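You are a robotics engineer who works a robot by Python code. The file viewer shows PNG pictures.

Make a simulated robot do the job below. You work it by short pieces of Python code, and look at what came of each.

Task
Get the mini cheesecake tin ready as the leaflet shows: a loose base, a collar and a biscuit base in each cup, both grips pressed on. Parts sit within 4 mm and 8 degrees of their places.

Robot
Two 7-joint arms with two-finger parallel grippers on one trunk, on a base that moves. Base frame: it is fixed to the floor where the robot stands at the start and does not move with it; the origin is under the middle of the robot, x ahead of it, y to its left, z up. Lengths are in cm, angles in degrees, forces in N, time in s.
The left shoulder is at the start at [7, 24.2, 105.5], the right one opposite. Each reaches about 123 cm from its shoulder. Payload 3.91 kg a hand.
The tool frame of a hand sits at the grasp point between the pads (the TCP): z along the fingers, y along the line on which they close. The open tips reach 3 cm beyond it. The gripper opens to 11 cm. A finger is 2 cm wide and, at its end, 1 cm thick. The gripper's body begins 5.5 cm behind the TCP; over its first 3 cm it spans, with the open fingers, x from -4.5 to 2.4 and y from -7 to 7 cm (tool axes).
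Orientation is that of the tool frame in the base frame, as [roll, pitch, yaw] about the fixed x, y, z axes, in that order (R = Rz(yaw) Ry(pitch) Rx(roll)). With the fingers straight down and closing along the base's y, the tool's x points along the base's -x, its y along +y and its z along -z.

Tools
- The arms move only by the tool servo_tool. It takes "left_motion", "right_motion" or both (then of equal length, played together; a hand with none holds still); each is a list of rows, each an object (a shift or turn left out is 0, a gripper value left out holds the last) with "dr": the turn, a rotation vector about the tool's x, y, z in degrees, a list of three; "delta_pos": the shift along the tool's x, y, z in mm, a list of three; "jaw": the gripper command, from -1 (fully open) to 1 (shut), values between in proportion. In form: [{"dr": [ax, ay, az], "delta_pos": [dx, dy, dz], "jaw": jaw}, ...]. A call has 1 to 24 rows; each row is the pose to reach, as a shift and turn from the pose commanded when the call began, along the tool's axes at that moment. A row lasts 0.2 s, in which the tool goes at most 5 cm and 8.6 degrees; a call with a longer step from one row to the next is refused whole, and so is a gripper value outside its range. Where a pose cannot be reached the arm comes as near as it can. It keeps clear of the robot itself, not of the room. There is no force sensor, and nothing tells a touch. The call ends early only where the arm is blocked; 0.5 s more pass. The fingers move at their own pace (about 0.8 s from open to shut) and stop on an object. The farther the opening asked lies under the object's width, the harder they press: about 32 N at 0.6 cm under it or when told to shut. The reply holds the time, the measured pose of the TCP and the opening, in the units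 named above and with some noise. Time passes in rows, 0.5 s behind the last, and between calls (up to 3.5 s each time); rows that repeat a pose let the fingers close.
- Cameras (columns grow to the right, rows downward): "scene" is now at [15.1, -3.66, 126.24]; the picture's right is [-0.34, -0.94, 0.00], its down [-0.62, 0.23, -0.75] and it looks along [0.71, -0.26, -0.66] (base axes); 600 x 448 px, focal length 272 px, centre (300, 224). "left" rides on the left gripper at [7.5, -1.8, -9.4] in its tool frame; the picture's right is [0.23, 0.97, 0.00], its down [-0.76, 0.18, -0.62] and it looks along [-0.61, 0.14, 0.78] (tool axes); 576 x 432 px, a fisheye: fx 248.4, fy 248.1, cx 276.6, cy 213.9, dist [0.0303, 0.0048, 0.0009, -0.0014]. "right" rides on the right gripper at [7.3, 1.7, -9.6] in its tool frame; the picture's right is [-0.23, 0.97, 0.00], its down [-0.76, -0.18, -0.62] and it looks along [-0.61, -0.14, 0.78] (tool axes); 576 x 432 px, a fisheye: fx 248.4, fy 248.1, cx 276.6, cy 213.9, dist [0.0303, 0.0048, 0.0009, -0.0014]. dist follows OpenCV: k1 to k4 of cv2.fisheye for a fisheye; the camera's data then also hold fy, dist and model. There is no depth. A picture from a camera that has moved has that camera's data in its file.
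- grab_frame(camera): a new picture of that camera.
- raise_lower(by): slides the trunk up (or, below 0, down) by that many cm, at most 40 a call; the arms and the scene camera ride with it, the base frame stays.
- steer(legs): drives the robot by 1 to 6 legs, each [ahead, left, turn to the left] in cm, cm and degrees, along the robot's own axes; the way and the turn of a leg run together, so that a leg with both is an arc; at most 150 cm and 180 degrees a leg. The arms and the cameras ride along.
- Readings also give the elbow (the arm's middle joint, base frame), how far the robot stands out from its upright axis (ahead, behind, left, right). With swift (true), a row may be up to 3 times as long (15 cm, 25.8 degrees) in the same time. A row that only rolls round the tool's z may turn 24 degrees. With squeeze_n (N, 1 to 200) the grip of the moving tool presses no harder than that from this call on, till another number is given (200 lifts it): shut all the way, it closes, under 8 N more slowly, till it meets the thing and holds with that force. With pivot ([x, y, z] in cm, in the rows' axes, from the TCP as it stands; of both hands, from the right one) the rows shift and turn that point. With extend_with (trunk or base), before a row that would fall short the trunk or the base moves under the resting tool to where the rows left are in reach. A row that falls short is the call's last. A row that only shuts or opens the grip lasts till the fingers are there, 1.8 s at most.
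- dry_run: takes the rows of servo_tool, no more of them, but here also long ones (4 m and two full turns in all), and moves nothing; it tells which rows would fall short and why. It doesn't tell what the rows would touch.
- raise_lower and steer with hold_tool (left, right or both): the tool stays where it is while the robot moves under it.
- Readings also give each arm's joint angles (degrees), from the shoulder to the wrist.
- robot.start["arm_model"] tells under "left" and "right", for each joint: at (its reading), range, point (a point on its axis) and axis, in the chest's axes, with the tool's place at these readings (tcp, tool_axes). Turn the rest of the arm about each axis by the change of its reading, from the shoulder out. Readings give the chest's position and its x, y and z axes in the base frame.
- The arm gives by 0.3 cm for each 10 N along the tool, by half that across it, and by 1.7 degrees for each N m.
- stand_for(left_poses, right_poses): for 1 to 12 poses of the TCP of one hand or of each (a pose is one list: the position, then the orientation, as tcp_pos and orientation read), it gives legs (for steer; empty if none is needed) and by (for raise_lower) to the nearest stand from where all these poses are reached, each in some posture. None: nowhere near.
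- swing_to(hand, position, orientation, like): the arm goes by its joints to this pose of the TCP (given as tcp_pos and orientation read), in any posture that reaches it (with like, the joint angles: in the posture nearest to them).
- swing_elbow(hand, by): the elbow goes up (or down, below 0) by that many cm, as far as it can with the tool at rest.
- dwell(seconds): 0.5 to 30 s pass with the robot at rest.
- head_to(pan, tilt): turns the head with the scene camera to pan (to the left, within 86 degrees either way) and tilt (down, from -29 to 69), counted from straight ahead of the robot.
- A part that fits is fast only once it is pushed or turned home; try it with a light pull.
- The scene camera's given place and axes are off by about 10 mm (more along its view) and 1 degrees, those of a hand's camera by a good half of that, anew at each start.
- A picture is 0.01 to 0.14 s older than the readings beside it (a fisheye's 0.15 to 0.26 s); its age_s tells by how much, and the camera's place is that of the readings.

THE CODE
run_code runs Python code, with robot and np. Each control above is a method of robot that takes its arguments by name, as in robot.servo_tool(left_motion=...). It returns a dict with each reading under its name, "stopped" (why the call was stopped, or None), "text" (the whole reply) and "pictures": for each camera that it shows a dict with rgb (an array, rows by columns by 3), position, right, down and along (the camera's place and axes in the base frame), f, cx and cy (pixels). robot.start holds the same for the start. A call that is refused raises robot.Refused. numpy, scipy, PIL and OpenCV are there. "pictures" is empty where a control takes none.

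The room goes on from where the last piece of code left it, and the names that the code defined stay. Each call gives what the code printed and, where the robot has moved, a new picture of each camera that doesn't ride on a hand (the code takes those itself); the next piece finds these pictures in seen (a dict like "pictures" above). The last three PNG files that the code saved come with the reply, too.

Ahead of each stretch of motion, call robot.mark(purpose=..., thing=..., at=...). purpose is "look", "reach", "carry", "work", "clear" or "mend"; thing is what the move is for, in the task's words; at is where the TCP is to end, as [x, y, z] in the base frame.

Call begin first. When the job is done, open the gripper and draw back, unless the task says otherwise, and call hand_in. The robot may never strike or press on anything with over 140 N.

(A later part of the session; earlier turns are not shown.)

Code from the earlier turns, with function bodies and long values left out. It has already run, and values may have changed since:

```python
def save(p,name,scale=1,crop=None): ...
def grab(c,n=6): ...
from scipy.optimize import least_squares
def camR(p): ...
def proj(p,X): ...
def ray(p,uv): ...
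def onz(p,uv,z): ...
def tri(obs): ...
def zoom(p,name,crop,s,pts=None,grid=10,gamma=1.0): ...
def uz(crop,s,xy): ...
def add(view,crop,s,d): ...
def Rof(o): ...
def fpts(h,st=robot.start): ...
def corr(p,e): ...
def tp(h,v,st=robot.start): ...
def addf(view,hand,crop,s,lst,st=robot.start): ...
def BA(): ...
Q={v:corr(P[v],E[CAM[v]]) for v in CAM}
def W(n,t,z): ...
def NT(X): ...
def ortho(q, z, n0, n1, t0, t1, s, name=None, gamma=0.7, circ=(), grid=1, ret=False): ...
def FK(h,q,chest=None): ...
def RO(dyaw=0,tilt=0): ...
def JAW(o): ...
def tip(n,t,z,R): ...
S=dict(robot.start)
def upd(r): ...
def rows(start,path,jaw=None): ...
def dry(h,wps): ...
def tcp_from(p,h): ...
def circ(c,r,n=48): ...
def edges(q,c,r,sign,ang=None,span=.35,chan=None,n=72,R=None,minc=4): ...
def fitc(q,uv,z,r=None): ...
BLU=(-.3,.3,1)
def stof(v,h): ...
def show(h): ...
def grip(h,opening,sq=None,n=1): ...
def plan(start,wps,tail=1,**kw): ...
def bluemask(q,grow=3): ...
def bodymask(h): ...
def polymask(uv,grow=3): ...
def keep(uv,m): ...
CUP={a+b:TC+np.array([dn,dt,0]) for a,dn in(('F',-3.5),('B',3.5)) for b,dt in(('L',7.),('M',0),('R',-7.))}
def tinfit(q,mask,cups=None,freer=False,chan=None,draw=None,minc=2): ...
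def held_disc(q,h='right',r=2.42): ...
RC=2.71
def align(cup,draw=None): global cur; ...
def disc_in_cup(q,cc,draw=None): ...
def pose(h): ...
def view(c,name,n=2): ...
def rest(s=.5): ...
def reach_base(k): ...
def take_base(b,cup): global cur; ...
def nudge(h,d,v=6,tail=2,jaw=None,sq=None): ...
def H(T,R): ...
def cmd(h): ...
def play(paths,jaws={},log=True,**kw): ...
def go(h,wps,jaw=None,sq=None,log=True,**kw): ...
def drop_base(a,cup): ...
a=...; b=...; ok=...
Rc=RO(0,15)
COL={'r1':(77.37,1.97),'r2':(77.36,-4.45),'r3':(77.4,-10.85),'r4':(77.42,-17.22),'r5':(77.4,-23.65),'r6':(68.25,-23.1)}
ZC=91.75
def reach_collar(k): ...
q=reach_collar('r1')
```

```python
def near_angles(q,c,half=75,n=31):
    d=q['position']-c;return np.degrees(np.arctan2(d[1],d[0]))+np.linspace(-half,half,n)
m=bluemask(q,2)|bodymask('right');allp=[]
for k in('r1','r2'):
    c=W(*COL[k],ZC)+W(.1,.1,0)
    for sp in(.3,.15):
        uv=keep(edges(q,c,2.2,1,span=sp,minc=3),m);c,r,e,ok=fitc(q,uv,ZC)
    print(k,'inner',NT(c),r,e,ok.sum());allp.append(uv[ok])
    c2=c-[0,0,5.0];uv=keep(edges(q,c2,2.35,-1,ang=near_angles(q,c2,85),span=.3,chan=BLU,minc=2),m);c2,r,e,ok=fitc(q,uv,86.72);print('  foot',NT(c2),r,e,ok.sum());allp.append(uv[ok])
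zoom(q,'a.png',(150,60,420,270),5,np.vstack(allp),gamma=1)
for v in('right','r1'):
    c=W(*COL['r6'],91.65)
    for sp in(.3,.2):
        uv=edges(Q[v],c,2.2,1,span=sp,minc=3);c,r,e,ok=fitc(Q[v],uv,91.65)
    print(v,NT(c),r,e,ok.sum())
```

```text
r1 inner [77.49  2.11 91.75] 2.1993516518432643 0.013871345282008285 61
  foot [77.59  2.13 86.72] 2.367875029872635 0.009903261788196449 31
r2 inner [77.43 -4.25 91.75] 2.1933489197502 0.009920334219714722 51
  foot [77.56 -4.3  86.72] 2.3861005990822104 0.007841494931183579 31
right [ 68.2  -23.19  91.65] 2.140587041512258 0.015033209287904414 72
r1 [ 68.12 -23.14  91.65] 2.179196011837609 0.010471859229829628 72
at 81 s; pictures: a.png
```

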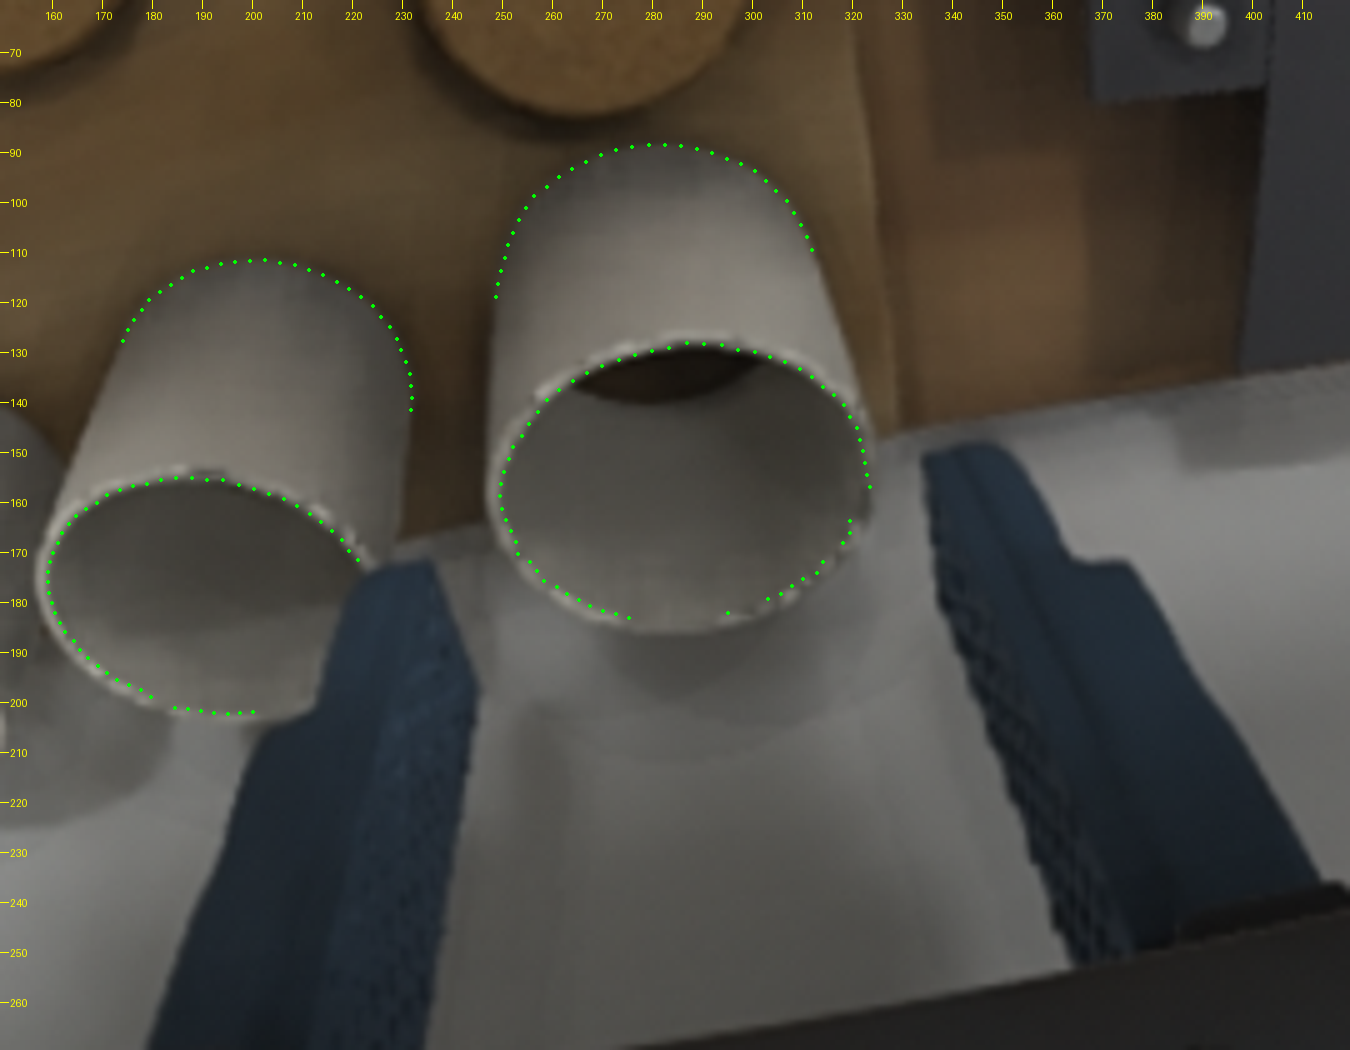

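```python
RI=2.2
def rimfit(q,c,m,spans=(.4,.18),fz=.15,r=None,sign=1,chan=None,minc=3):
    r=r or RI;c=np.array(c,float);z0=c[2]
    for sp in spans:
        uv=keep(edges(q,c,r,sign,span=sp,minc=minc,chan=chan),m)
        f=lambda x:(np.linalg.norm(onz(q,uv,x[2])-x,axis=1)-r)/.02
        c=least_squares(lambda x:np.r_[np.arcsinh(f(x)),(x[2]-z0)/fz],c).x
    e=np.abs(f(c));return c,uv[e<3],np.median(e)
def grasp_collar(c):
    go('right',[(tip(c[0]+.15,c[1]+.04,ZC-1.3,Rc),Rc)],v=7,tail=0)
    grip('right',0,6,n=2);print('opening',S['right_opening'])
    q=view('right','tmp');T,R=pose('right')
    cc,uv,e=rimfit(q,W(c[0],c[1],ZC),bluemask(q,1)|bodymask('right'));print('rim',NT(cc),len(uv),'%.2f'%e,'rim - tips',NT(cc-T-3*R[:,2]))
    zoom(q,'a.png',(150,60,420,270),4,uv,gamma=1)
    return R.T@(cc-T)
off=grasp_collar((77.5,2.12))
```

```text
right tip [77.63  2.26 90.41] ori [179.9  15.  161.6] open 5.49 q [108.2, 50.6, -104.5, 116.1, -95.1, 82.7, -96.3] elbow [ 60.48 -47.18 116.31] t 82.1 stopped None
   read - aim [-0.02  0.1  -0.04]
opening 4.78
rim [77.4   2.32 91.81] 51 1.08 rim - tips [-0.27  0.03  1.39]
at 84 s; pictures: scene, a.png
```

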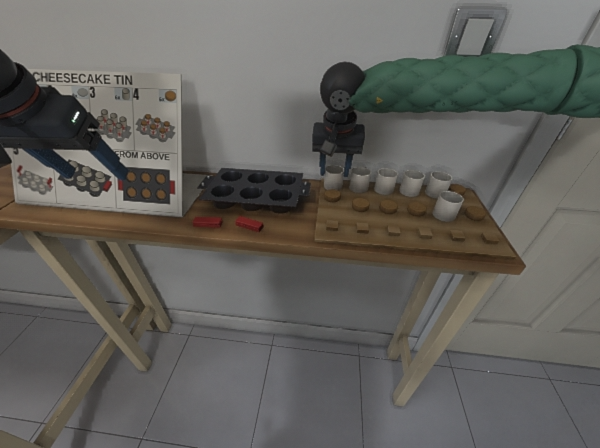

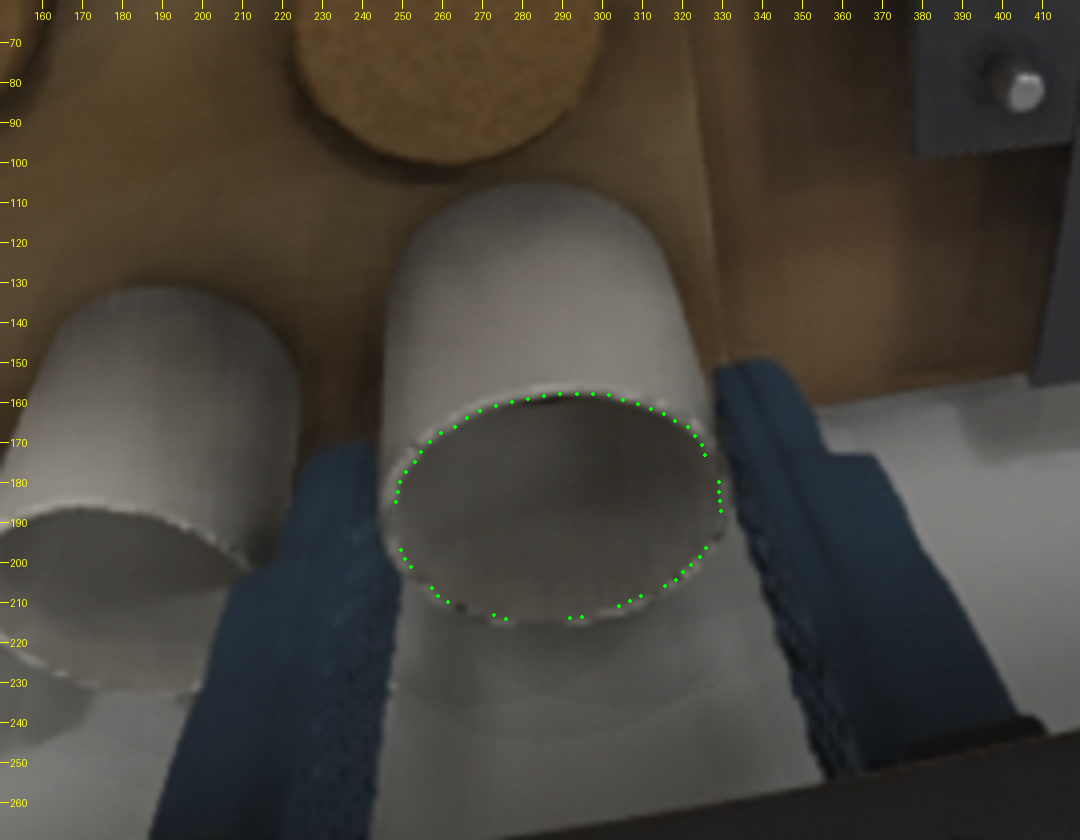

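```python
ZT=89.38;HC=5.05;RO_=2.38
def carry_collar(cup,off,zc=96):
    T,R=cmd('right');a=NT(T+3*R[:,2]);c=CUP[cup]+np.array([.02,-.06,0])
    top=lambda z:(W(c[0],c[1],z+HC)-Rc@off)
    robot.mark(purpose="carry",thing="collar",at=list(top(ZT-3.1)))
    hi=top(ZT+.8)+W(0,-1.5,0);hi[2]=zc+3*np.cos(np.radians(15))
    go('right',[(tip(a[0],a[1],zc,Rc),Rc),(hi,Rc),(top(ZT+.8),Rc)],v=22,blend=3,tail=2)
def look_collar(cup,off,draw='a.png',placed=()):
    q=view('right','tmp');T,R=pose('right');m=bluemask(q,1)|bodymask('right')
    cc,uv,e=rimfit(q,T+R@off,m)
    f0=cc-[0,0,HC];uf=keep(edges(q,f0,RO_,-1,ang=near_angles(q,f0,80),span=.4,minc=2),m)
    ft,r,e2,ok=fitc(q,uf,f0[2],RO_)
    mm=bluemask(q)|bodymask('right')|polymask(proj(q,np.vstack([circ(cc,2.4),circ(ft,2.4)])))
    for k in placed: mm|=polymask(proj(q,np.vstack([circ(W(*CUP[k][:2],ZT+1.9),2.55),circ(W(*CUP[k][:2],ZT),2.45)])),1)
    C=tinfit(q,mm)
    print('rim - cup',NT(cc-C[cup]),'foot - cup',NT(ft-C[cup]),'fits %.2f %.3f'%(e,e2),ok.sum(),'rim in tool',R.T@(cc-T))
    if draw: zoom(q,draw,(130,20,480,280),4,np.vstack([uv,uf[ok],proj(q,circ(C[cup],RC,24))]),gamma=.7)
    return cc,ft,C[cup]
carry_collar('BL',off);lc=look_collar('BL',off)
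```

```text
right tip [75.33 28.47 93.78] ori [-179.8   14.9  161.6] open 4.78 q [106.8, 22.9, -100.1, 98.4, -90.6, 85.0, -86.8] elbow [ 66.73 -22.25 119.81] t 87.0 stopped None
   read - aim [ 0.11  0.07 -0.06]
tin shift [ 0.13 -0.01  0.08] rot [ 0.38 -0.12 -0.35] dr 0.005 n 316 med 0.90
rim - cup [-0.01  0.02  5.74] foot - cup [0.11 0.02 0.69] fits 0.63 0.009 31 rim in tool [-0.11  0.01  1.63]
at 87 s; pictures: scene, a.png
```

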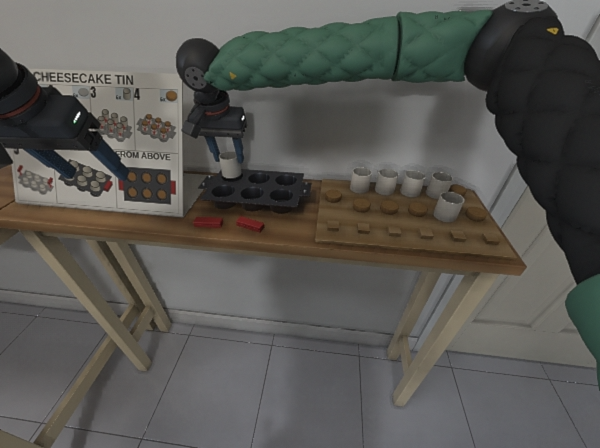

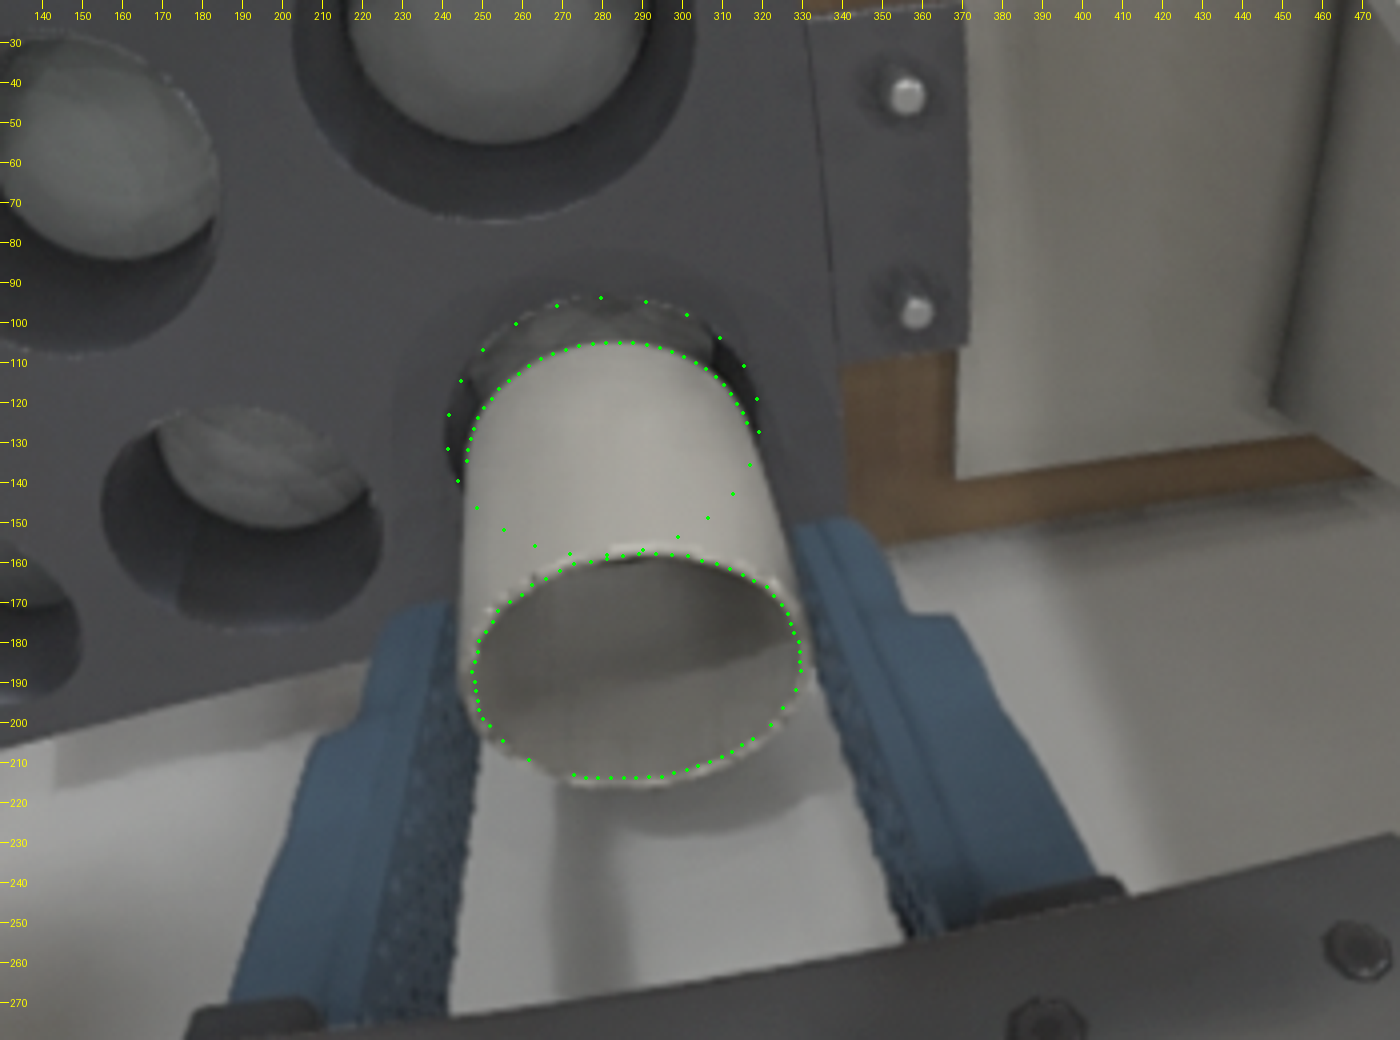

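```python
def lower_collar(lc,bias=.1):
    cc,ft,cu=lc;err=NT(cu-(cc+ft)/2);T,R=cmd('right')
    d=W(err[0],err[1]+bias,0);dz=-(ft[2]-cu[2])-3.15+.1
    go('right',[(T+d+[0,0,-.5],R),(T+d+[0,0,dz],R)],v=6,blend=.3,tail=1)
def check_collar(cup,placed=(),draw='b.png'):
    q=view('right','chk_'+cup);m=bluemask(q,1)|bodymask('right')
    mm=bluemask(q)|bodymask('right')
    for k in list(placed)+[cup]: mm|=polymask(proj(q,np.vstack([circ(W(*CUP[k][:2],ZT+1.95),2.55),circ(W(*CUP[k][:2],ZT),2.4)])),1)
    C=tinfit(q,mm)
    cc,uv,e=rimfit(q,C[cup]+[0,0,1.9],m);T,R=pose('right')
    print('rim - cup',NT(cc-C[cup]),'%.2f'%e,len(uv),'rim in tool',R.T@(cc-T))
    if draw: zoom(q,draw,(130,20,480,280),4,np.vstack([uv,proj(q,circ(C[cup],RC,24))]),gamma=.7)
    return NT(cc-C[cup])
lower_collar(lc);check_collar('BL')
```

```text
right tip [75.2  28.5  90.07] ori [-179.8   14.8  161.6] open 4.78 q [105.2, 22.7, -101.9, 98.9, -92.4, 82.8, -85.7] elbow [ 66.98 -21.74 118.05] t 88.3 stopped None
   read - aim [ 0.02  0.01 -0.02]
tin shift [-0.01 -0.03 -0.2 ] rot [ 0.31 -0.24 -0.28] dr 0.007 n 287 med 0.81
rim - cup [0.05 0.07 2.25] 0.50 68 rim in tool [-0.15  0.02  1.68]
at 88 s; pictures: scene, b.png
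```

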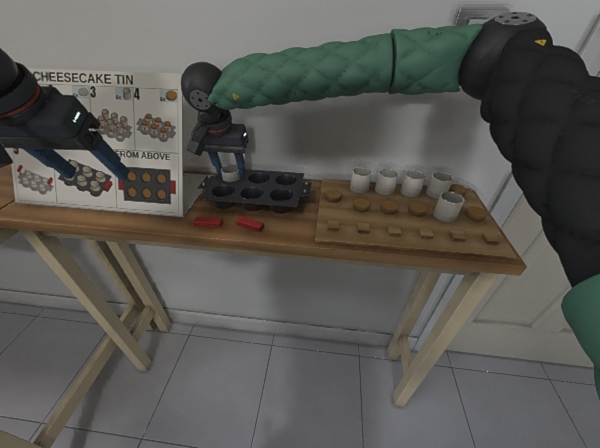

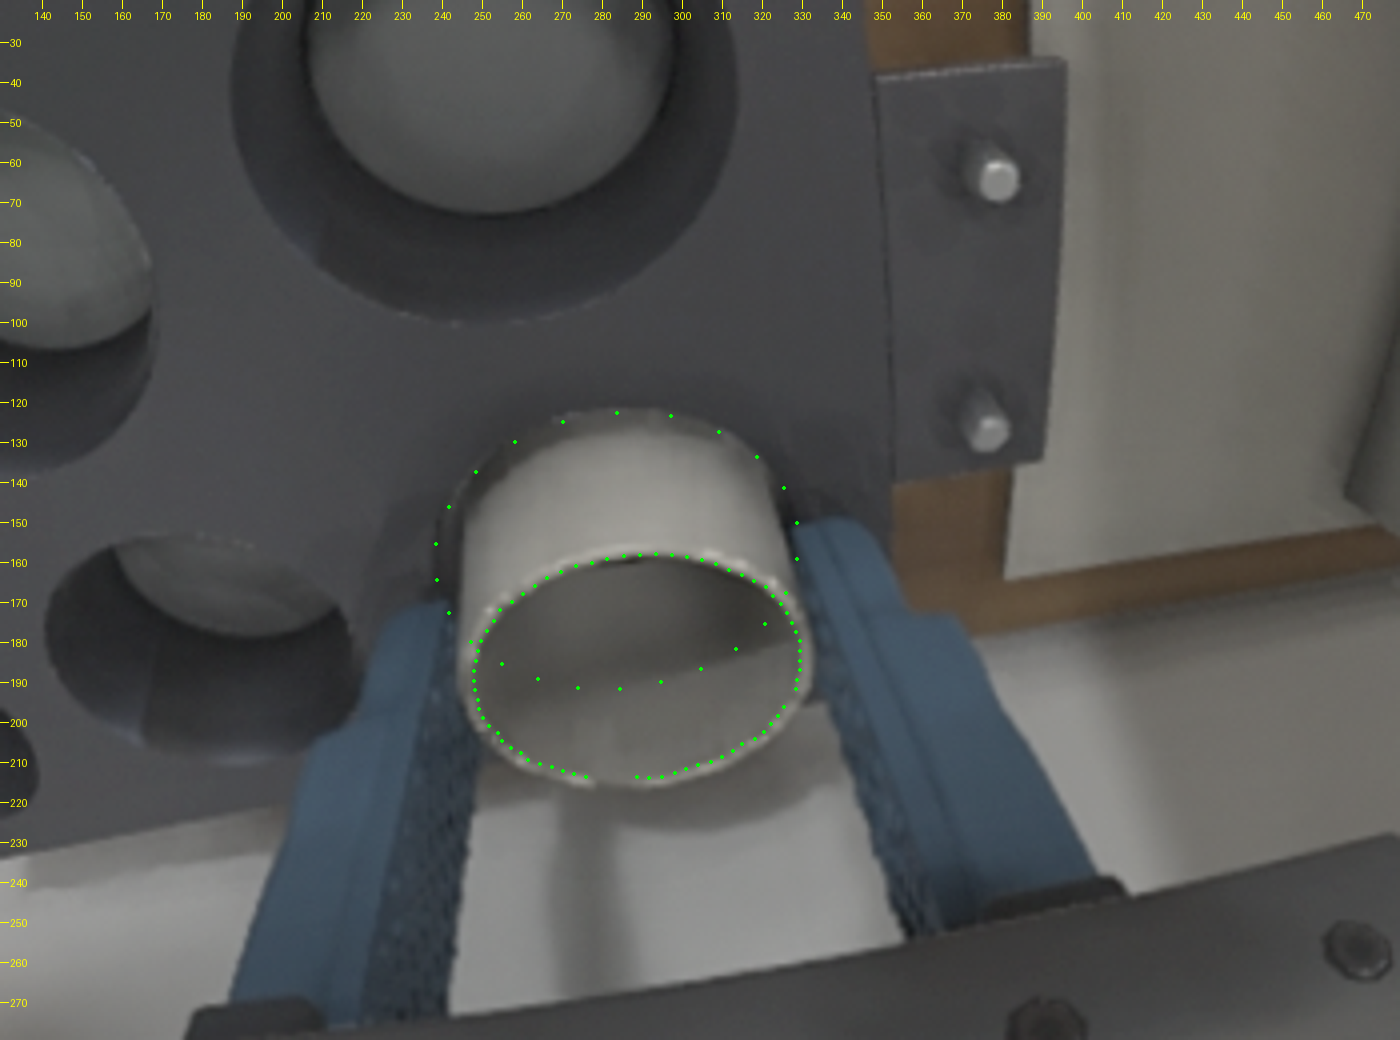

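```python
robot.mark(purpose="clear",thing="collar",at=list(pose('right')[0]))
grip('right',5.5,n=2);show('right');check_collar('BL')
```

```text
right tip [75.24 28.55 90.1 ] ori [-179.7   14.8  161.7] open 5.46 q [105.2, 22.7, -101.9, 98.9, -92.4, 82.9, -85.7] elbow [ 66.98 -21.74 118.05] t 89.1 stopped None
tin shift [ 0.09 -0.01  0.12] rot [ 0.29 -0.19 -0.22] dr 0.007 n 289 med 0.90
rim - cup [-0.01  0.08  2.06] 0.72 69 rim in tool [-0.16 -0.01  1.59]
at 89 s; pictures: scene, b.png
```

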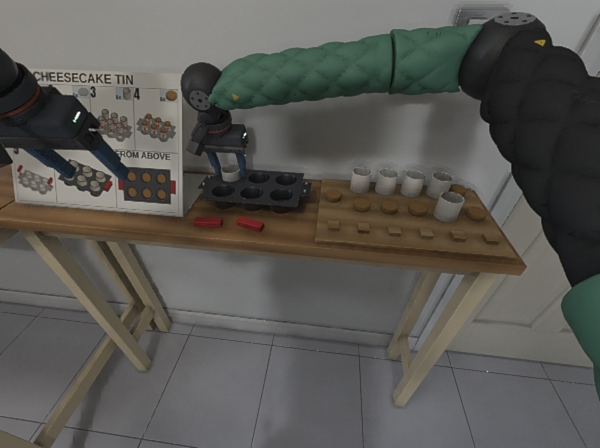

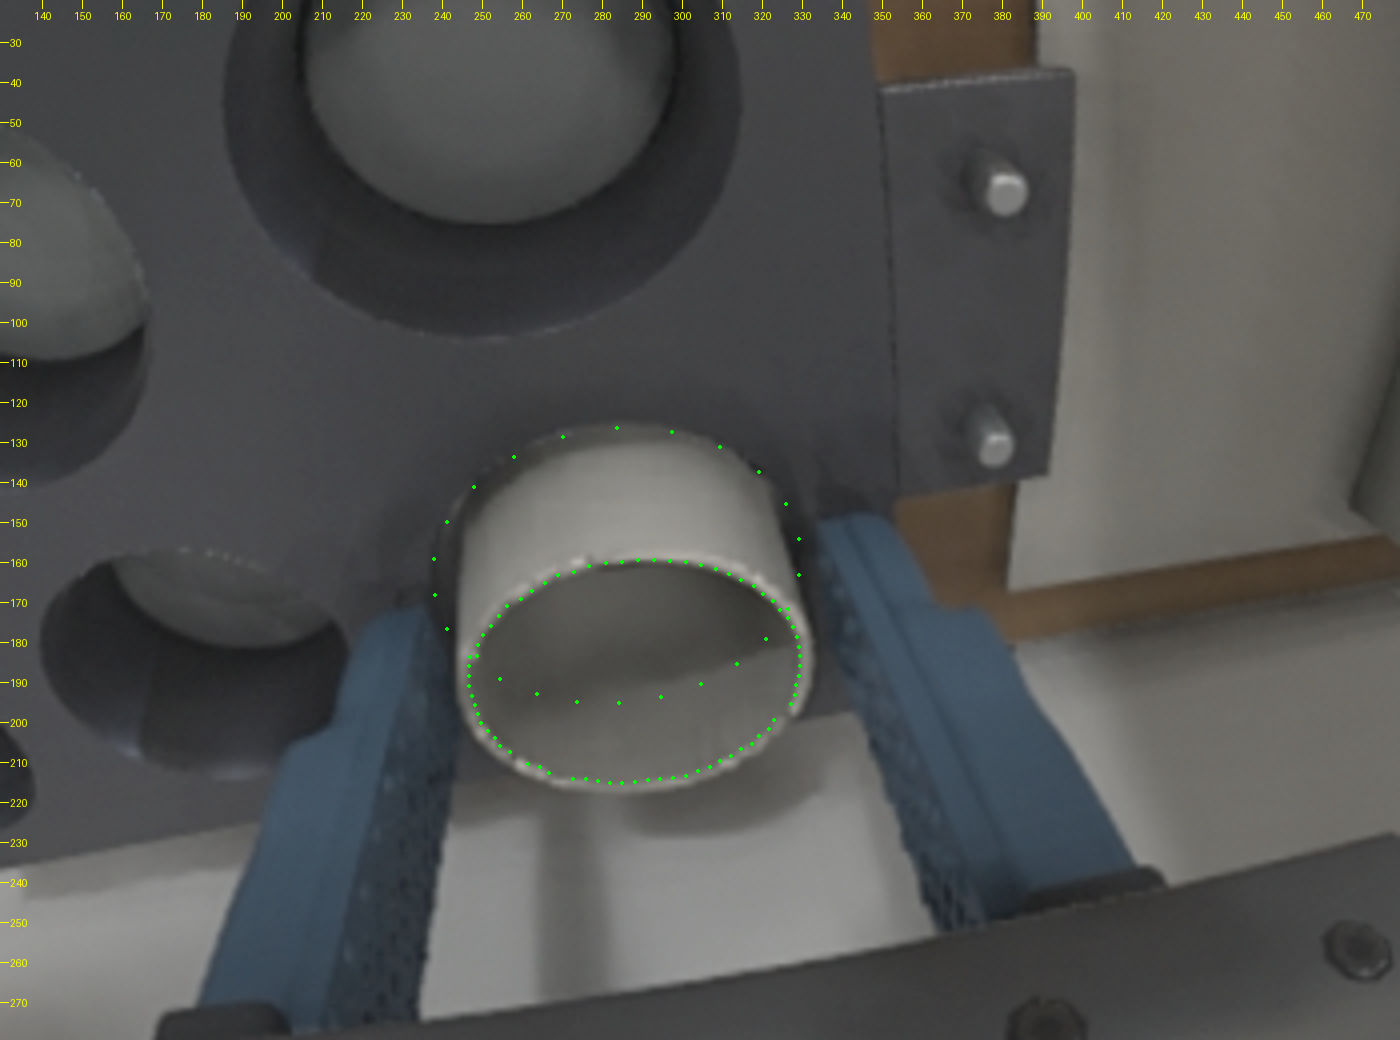

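```python
def lower_collar(lc,bias=.07):
    cc,ft,cu=lc;err=NT(cu-(.65*cc+.35*ft));T,R=cmd('right')
    d=W(err[0],err[1]+bias,0);dz=-(ft[2]-cu[2])-3.0+.08
    go('right',[(T+d+[0,0,-.5],R),(T+d+[0,0,dz],R)],v=6,blend=.3,tail=0)
COL.update(r2=(77.47,-4.29),r3=(77.47,-10.7),r4=(77.47,-17.1),r5=(77.45,-23.55),r6=(68.2,-23.12))
PL=['BL']
def do_collar(k,cup,zc=96):
    q=reach_collar(k)
    c,uv,e=rimfit(q,W(*COL[k],ZC),bluemask(q,2)|bodymask('right'));c=NT(c);T,R=cmd('right');c[:2]-=.5*NT(pose('right')[0]-T)[:2]
    print(k,c,len(uv),'%.2f'%e);zoom(q,'c.png',(150,60,420,270),3,uv,gamma=1)
    assert np.abs(c[:2]-COL[k]).max()<.4 and len(uv)>35 and e<1.5
    off=grasp_collar(c)
    assert 4.55<S['right_opening']<4.9 and abs(off[2]-1.65)<.35
    carry_collar(cup,off,zc);lc=look_collar(cup,off,placed=PL)
    assert np.abs(NT(lc[1]-lc[2])[:2]).max()<.45 and np.abs(NT(lc[1]-lc[0])[:2]).max()<.3 and .3<lc[1][2]-lc[2][2]<1.3
    lower_collar(lc)
    robot.mark(purpose="clear",thing="collar",at=list(pose('right')[0]))
    grip('right',5.5,n=2);r=check_collar(cup,PL);PL.append(cup)
    assert np.abs(r-[0,0,2.03]).max()<.3
do_collar('r2','BM',95.5)
```

```text
right tip [77.53 -4.24 92.89] ori [-179.8   14.8  161.7] open 5.46 q [110.1, 57.6, -103.5, 118.5, -93.8, 85.1, -101.3] elbow [ 57.1  -52.7  115.32] t 92.8 stopped None
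   read - aim [-0.08  0.06 -0.06]
r2 [77.35 -4.24 91.66] 63 0.73
right tip [77.48 -4.3  90.42] ori [-179.8   14.8  161.6] open 5.46 q [108.9, 57.6, -104.9, 119.0, -95.6, 83.3, -100.4] elbow [ 57.15 -52.71 115.01] t 93.7 stopped None
   read - aim [-0.01 -0.09 -0.03]
opening 4.76
rim [77.3  -4.27 91.68] 52 1.03 rim - tips [-0.04  0.02  1.27]
right tip [75.09 21.34 94.  ] ori [-179.9   15.1  161.5] open 4.76 q [108.0, 30.2, -100.9, 105.4, -91.1, 84.9, -87.1] elbow [ 65.99 -28.96 119.57] t 98.5 stopped None
   read - aim [ 0.09 -0.08  0.04]
tin shift [ 0.2  -0.2   0.11] rot [ 0.44 -0.02 -0.42] dr 0.015 n 259 med 0.95
rim - cup [-0.16  0.08  5.98] foot - cup [-0.04  0.09  0.93] fits 0.94 0.009 31 rim in tool [-0.24  0.01  1.66]
right tip [75.09 21.36 90.07] ori [-179.9   15.1  161.5] open 4.76 q [105.9, 30.2, -102.6, 105.9, -93.6, 82.8, -86.1] elbow [ 66.55 -28.69 118.01] t 99.8 stopped None
   read - aim [-0.03 -0.03 -0.05]
tin shift [ 0.06 -0.15 -0.02] rot [ 0.24 -0.02 -0.29] dr 0.016 n 228 med 1.10
rim - cup [-0.   -0.05  2.12] 0.50 68 rim in tool [-0.22 -0.    1.67]
at 101 s; pictures: scene, c.png, a.png, b.png
```

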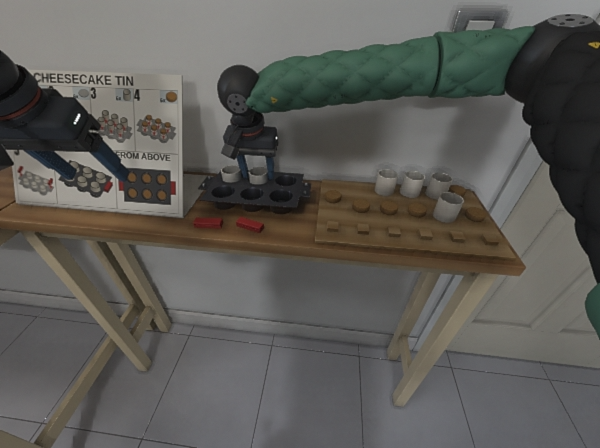

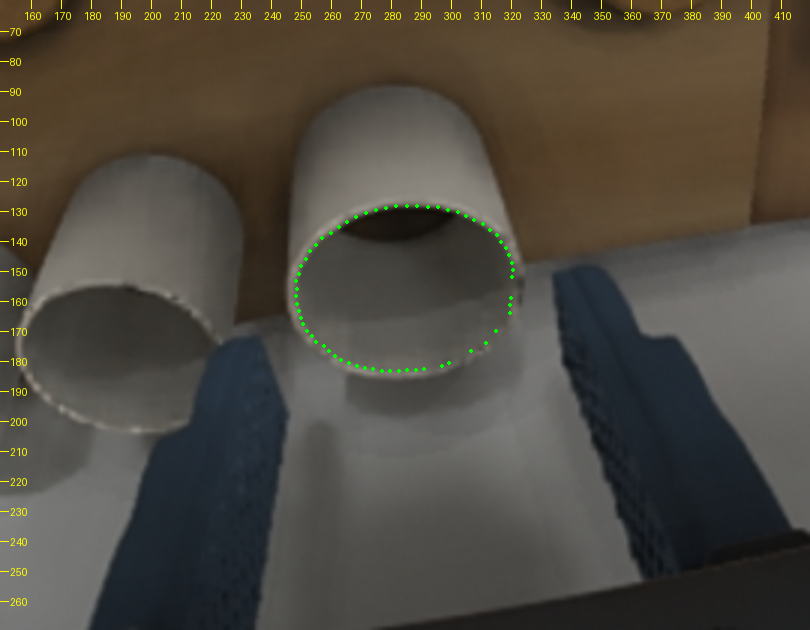

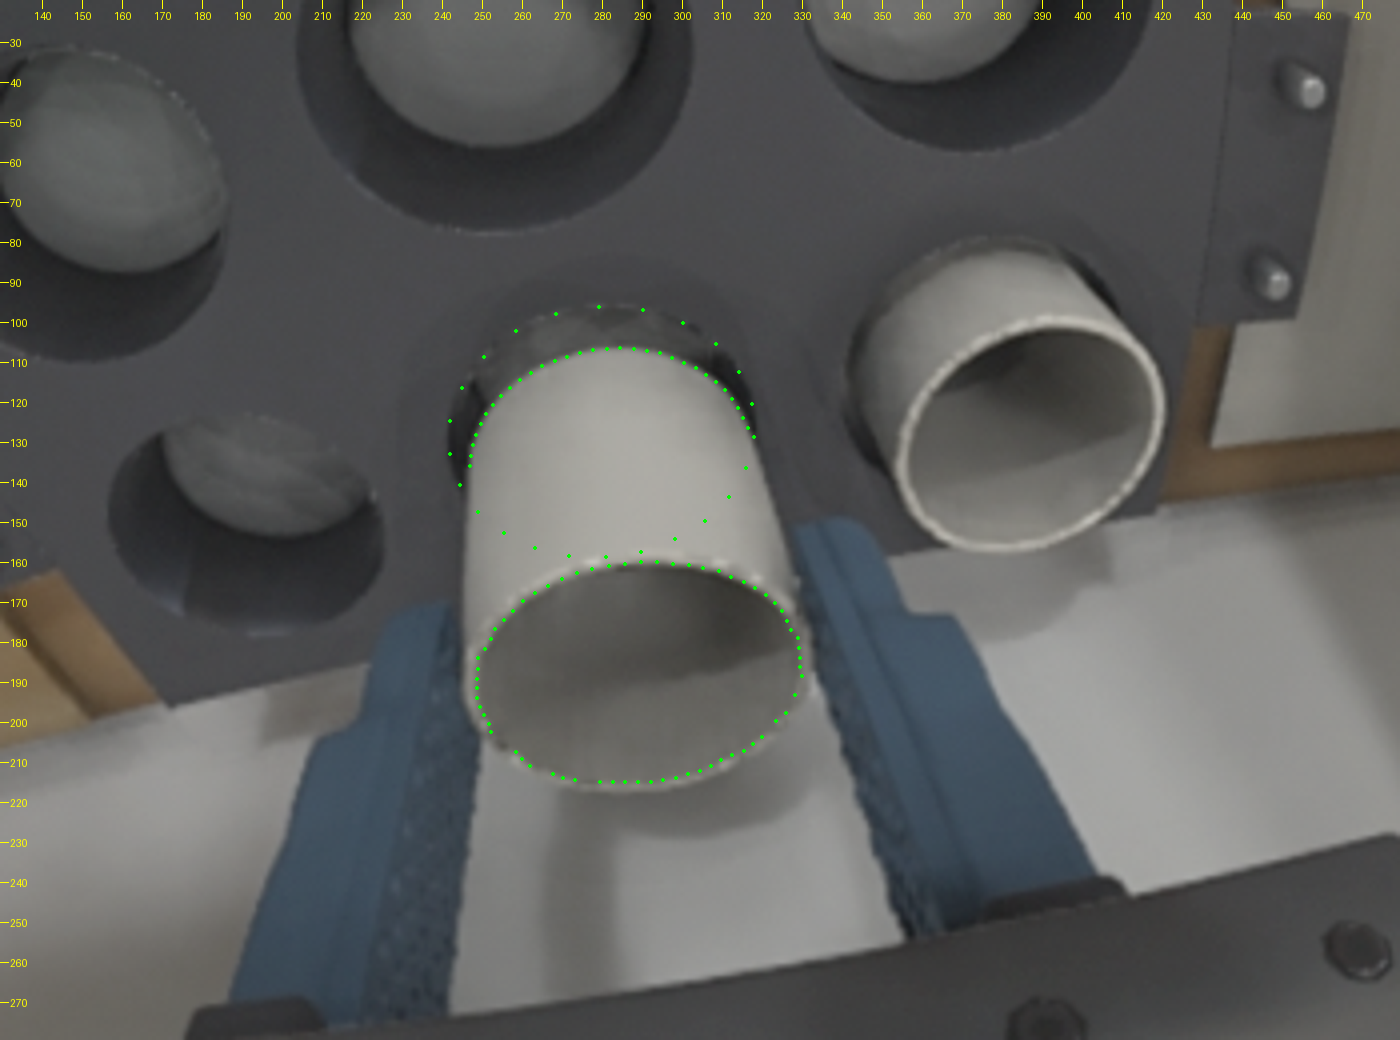

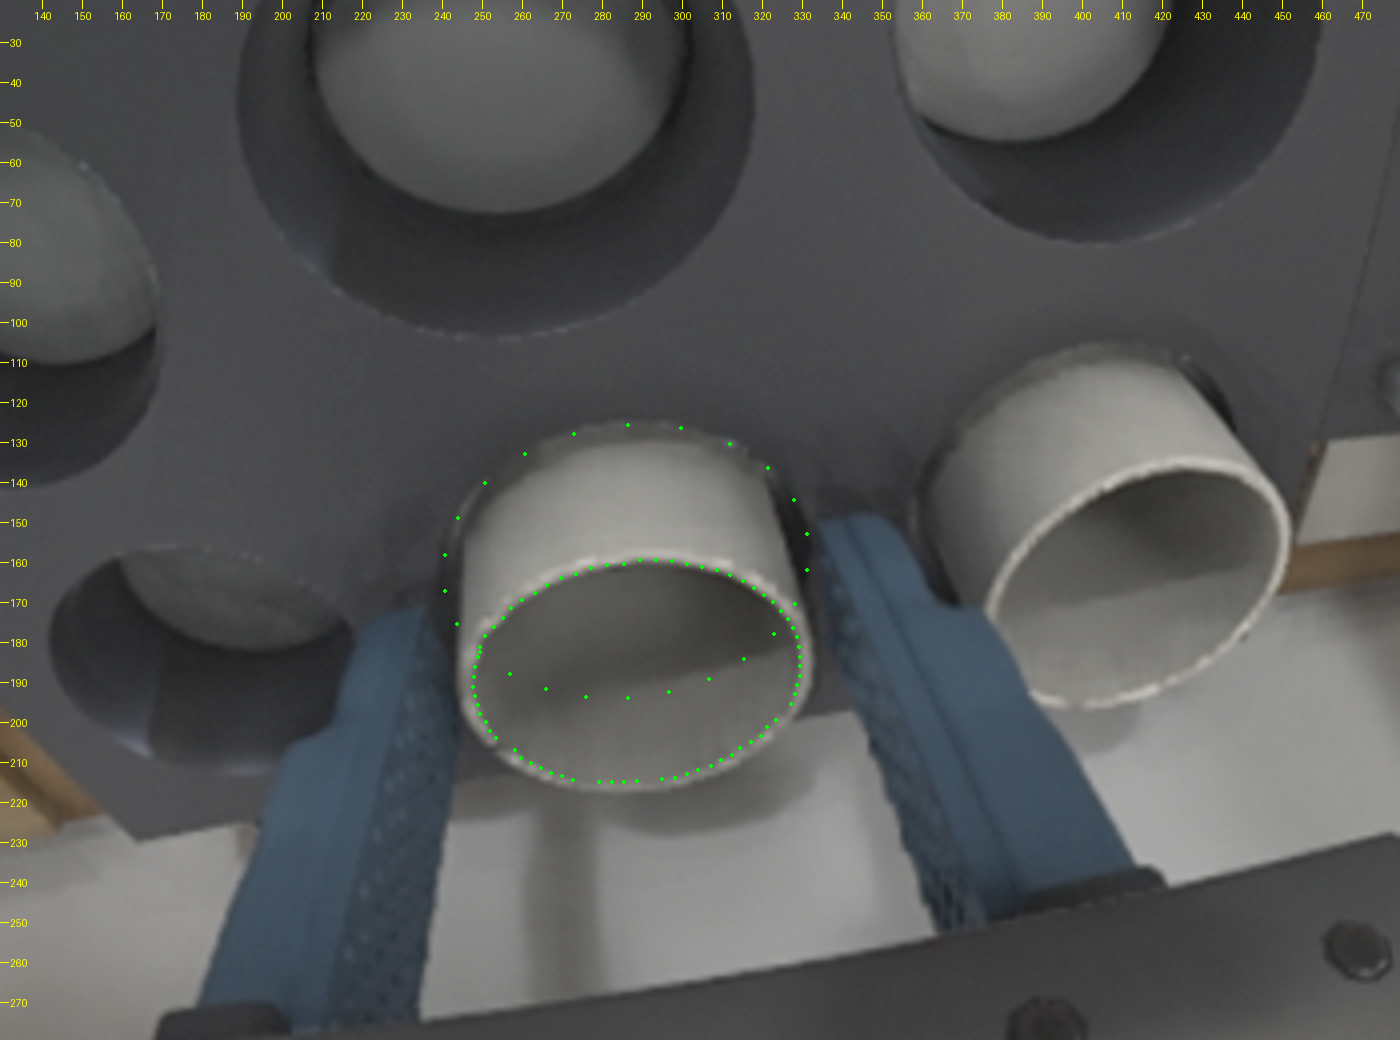

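```python
do_collar('r3','BR',95.5)
dry('right',[(tip(75,14.5,96,Rc),Rc),(tip(68,28.5,96,Rc),Rc),(tip(68,28.5,90,Rc),Rc)])
```

```text
right tip [ 77.5  -10.65  92.75] ori [-179.8   15.1  161.6] open 5.48 q [111.2, 64.4, -104.0, 120.3, -94.4, 85.7, -106.2] elbow [ 52.83 -57.53 114.01] t 104.4 stopped None
   read - aim [-0.12  0.06 -0.2 ]
r3 [ 77.36 -10.63  91.51] 61 0.85
right tip [ 77.38 -10.64  90.42] ori [-179.8   15.1  161.6] open 5.48 q [109.9, 64.5, -105.4, 120.9, -96.4, 83.7, -105.4] elbow [ 53.42 -57.58 113.64] t 105.4 stopped None
   read - aim [-0.13 -0.05 -0.03]
opening 4.73
rim [ 77.3  -10.56  91.72] 56 1.18 rim - tips [-0.07  0.01  1.29]
right tip [74.93 14.3  93.88] ori [179.7  14.8 161.5] open 4.73 q [108.9, 37.8, -101.8, 111.1, -91.5, 84.4, -88.9] elbow [ 64.32 -35.87 119.58] t 110.0 stopped None
   read - aim [-0.09 -0.14 -0.06]
tin shift [-0.02 -0.29  0.09] rot [-0.02  0.04 -0.41] dr 0.012 n 189 med 0.75
rim - cup [-0.08  0.13  5.91] foot - cup [0.   0.18 0.86] fits 1.22 0.011 31 rim in tool [-0.21  0.01  1.62]
right tip [74.95 14.37 90.08] ori [179.7  14.8 161.5] open 4.73 q [106.4, 37.8, -103.0, 111.7, -94.4, 82.6, -87.9] elbow [ 65.37 -35.95 117.45] t 111.5 stopped None
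   read - aim [-0.12  0.01 -0.06]
tin shift [-0.03 -0.1   0.06] rot [-0.1   0.05 -0.45] dr 0.016 n 177 med 0.89
rim - cup [-0.04  0.11  2.04] 0.49 69 rim in tool [-0.15  0.19  1.76]
right every row is in reach
at 112 s; pictures: scene, c.png, a.png, b.png
```

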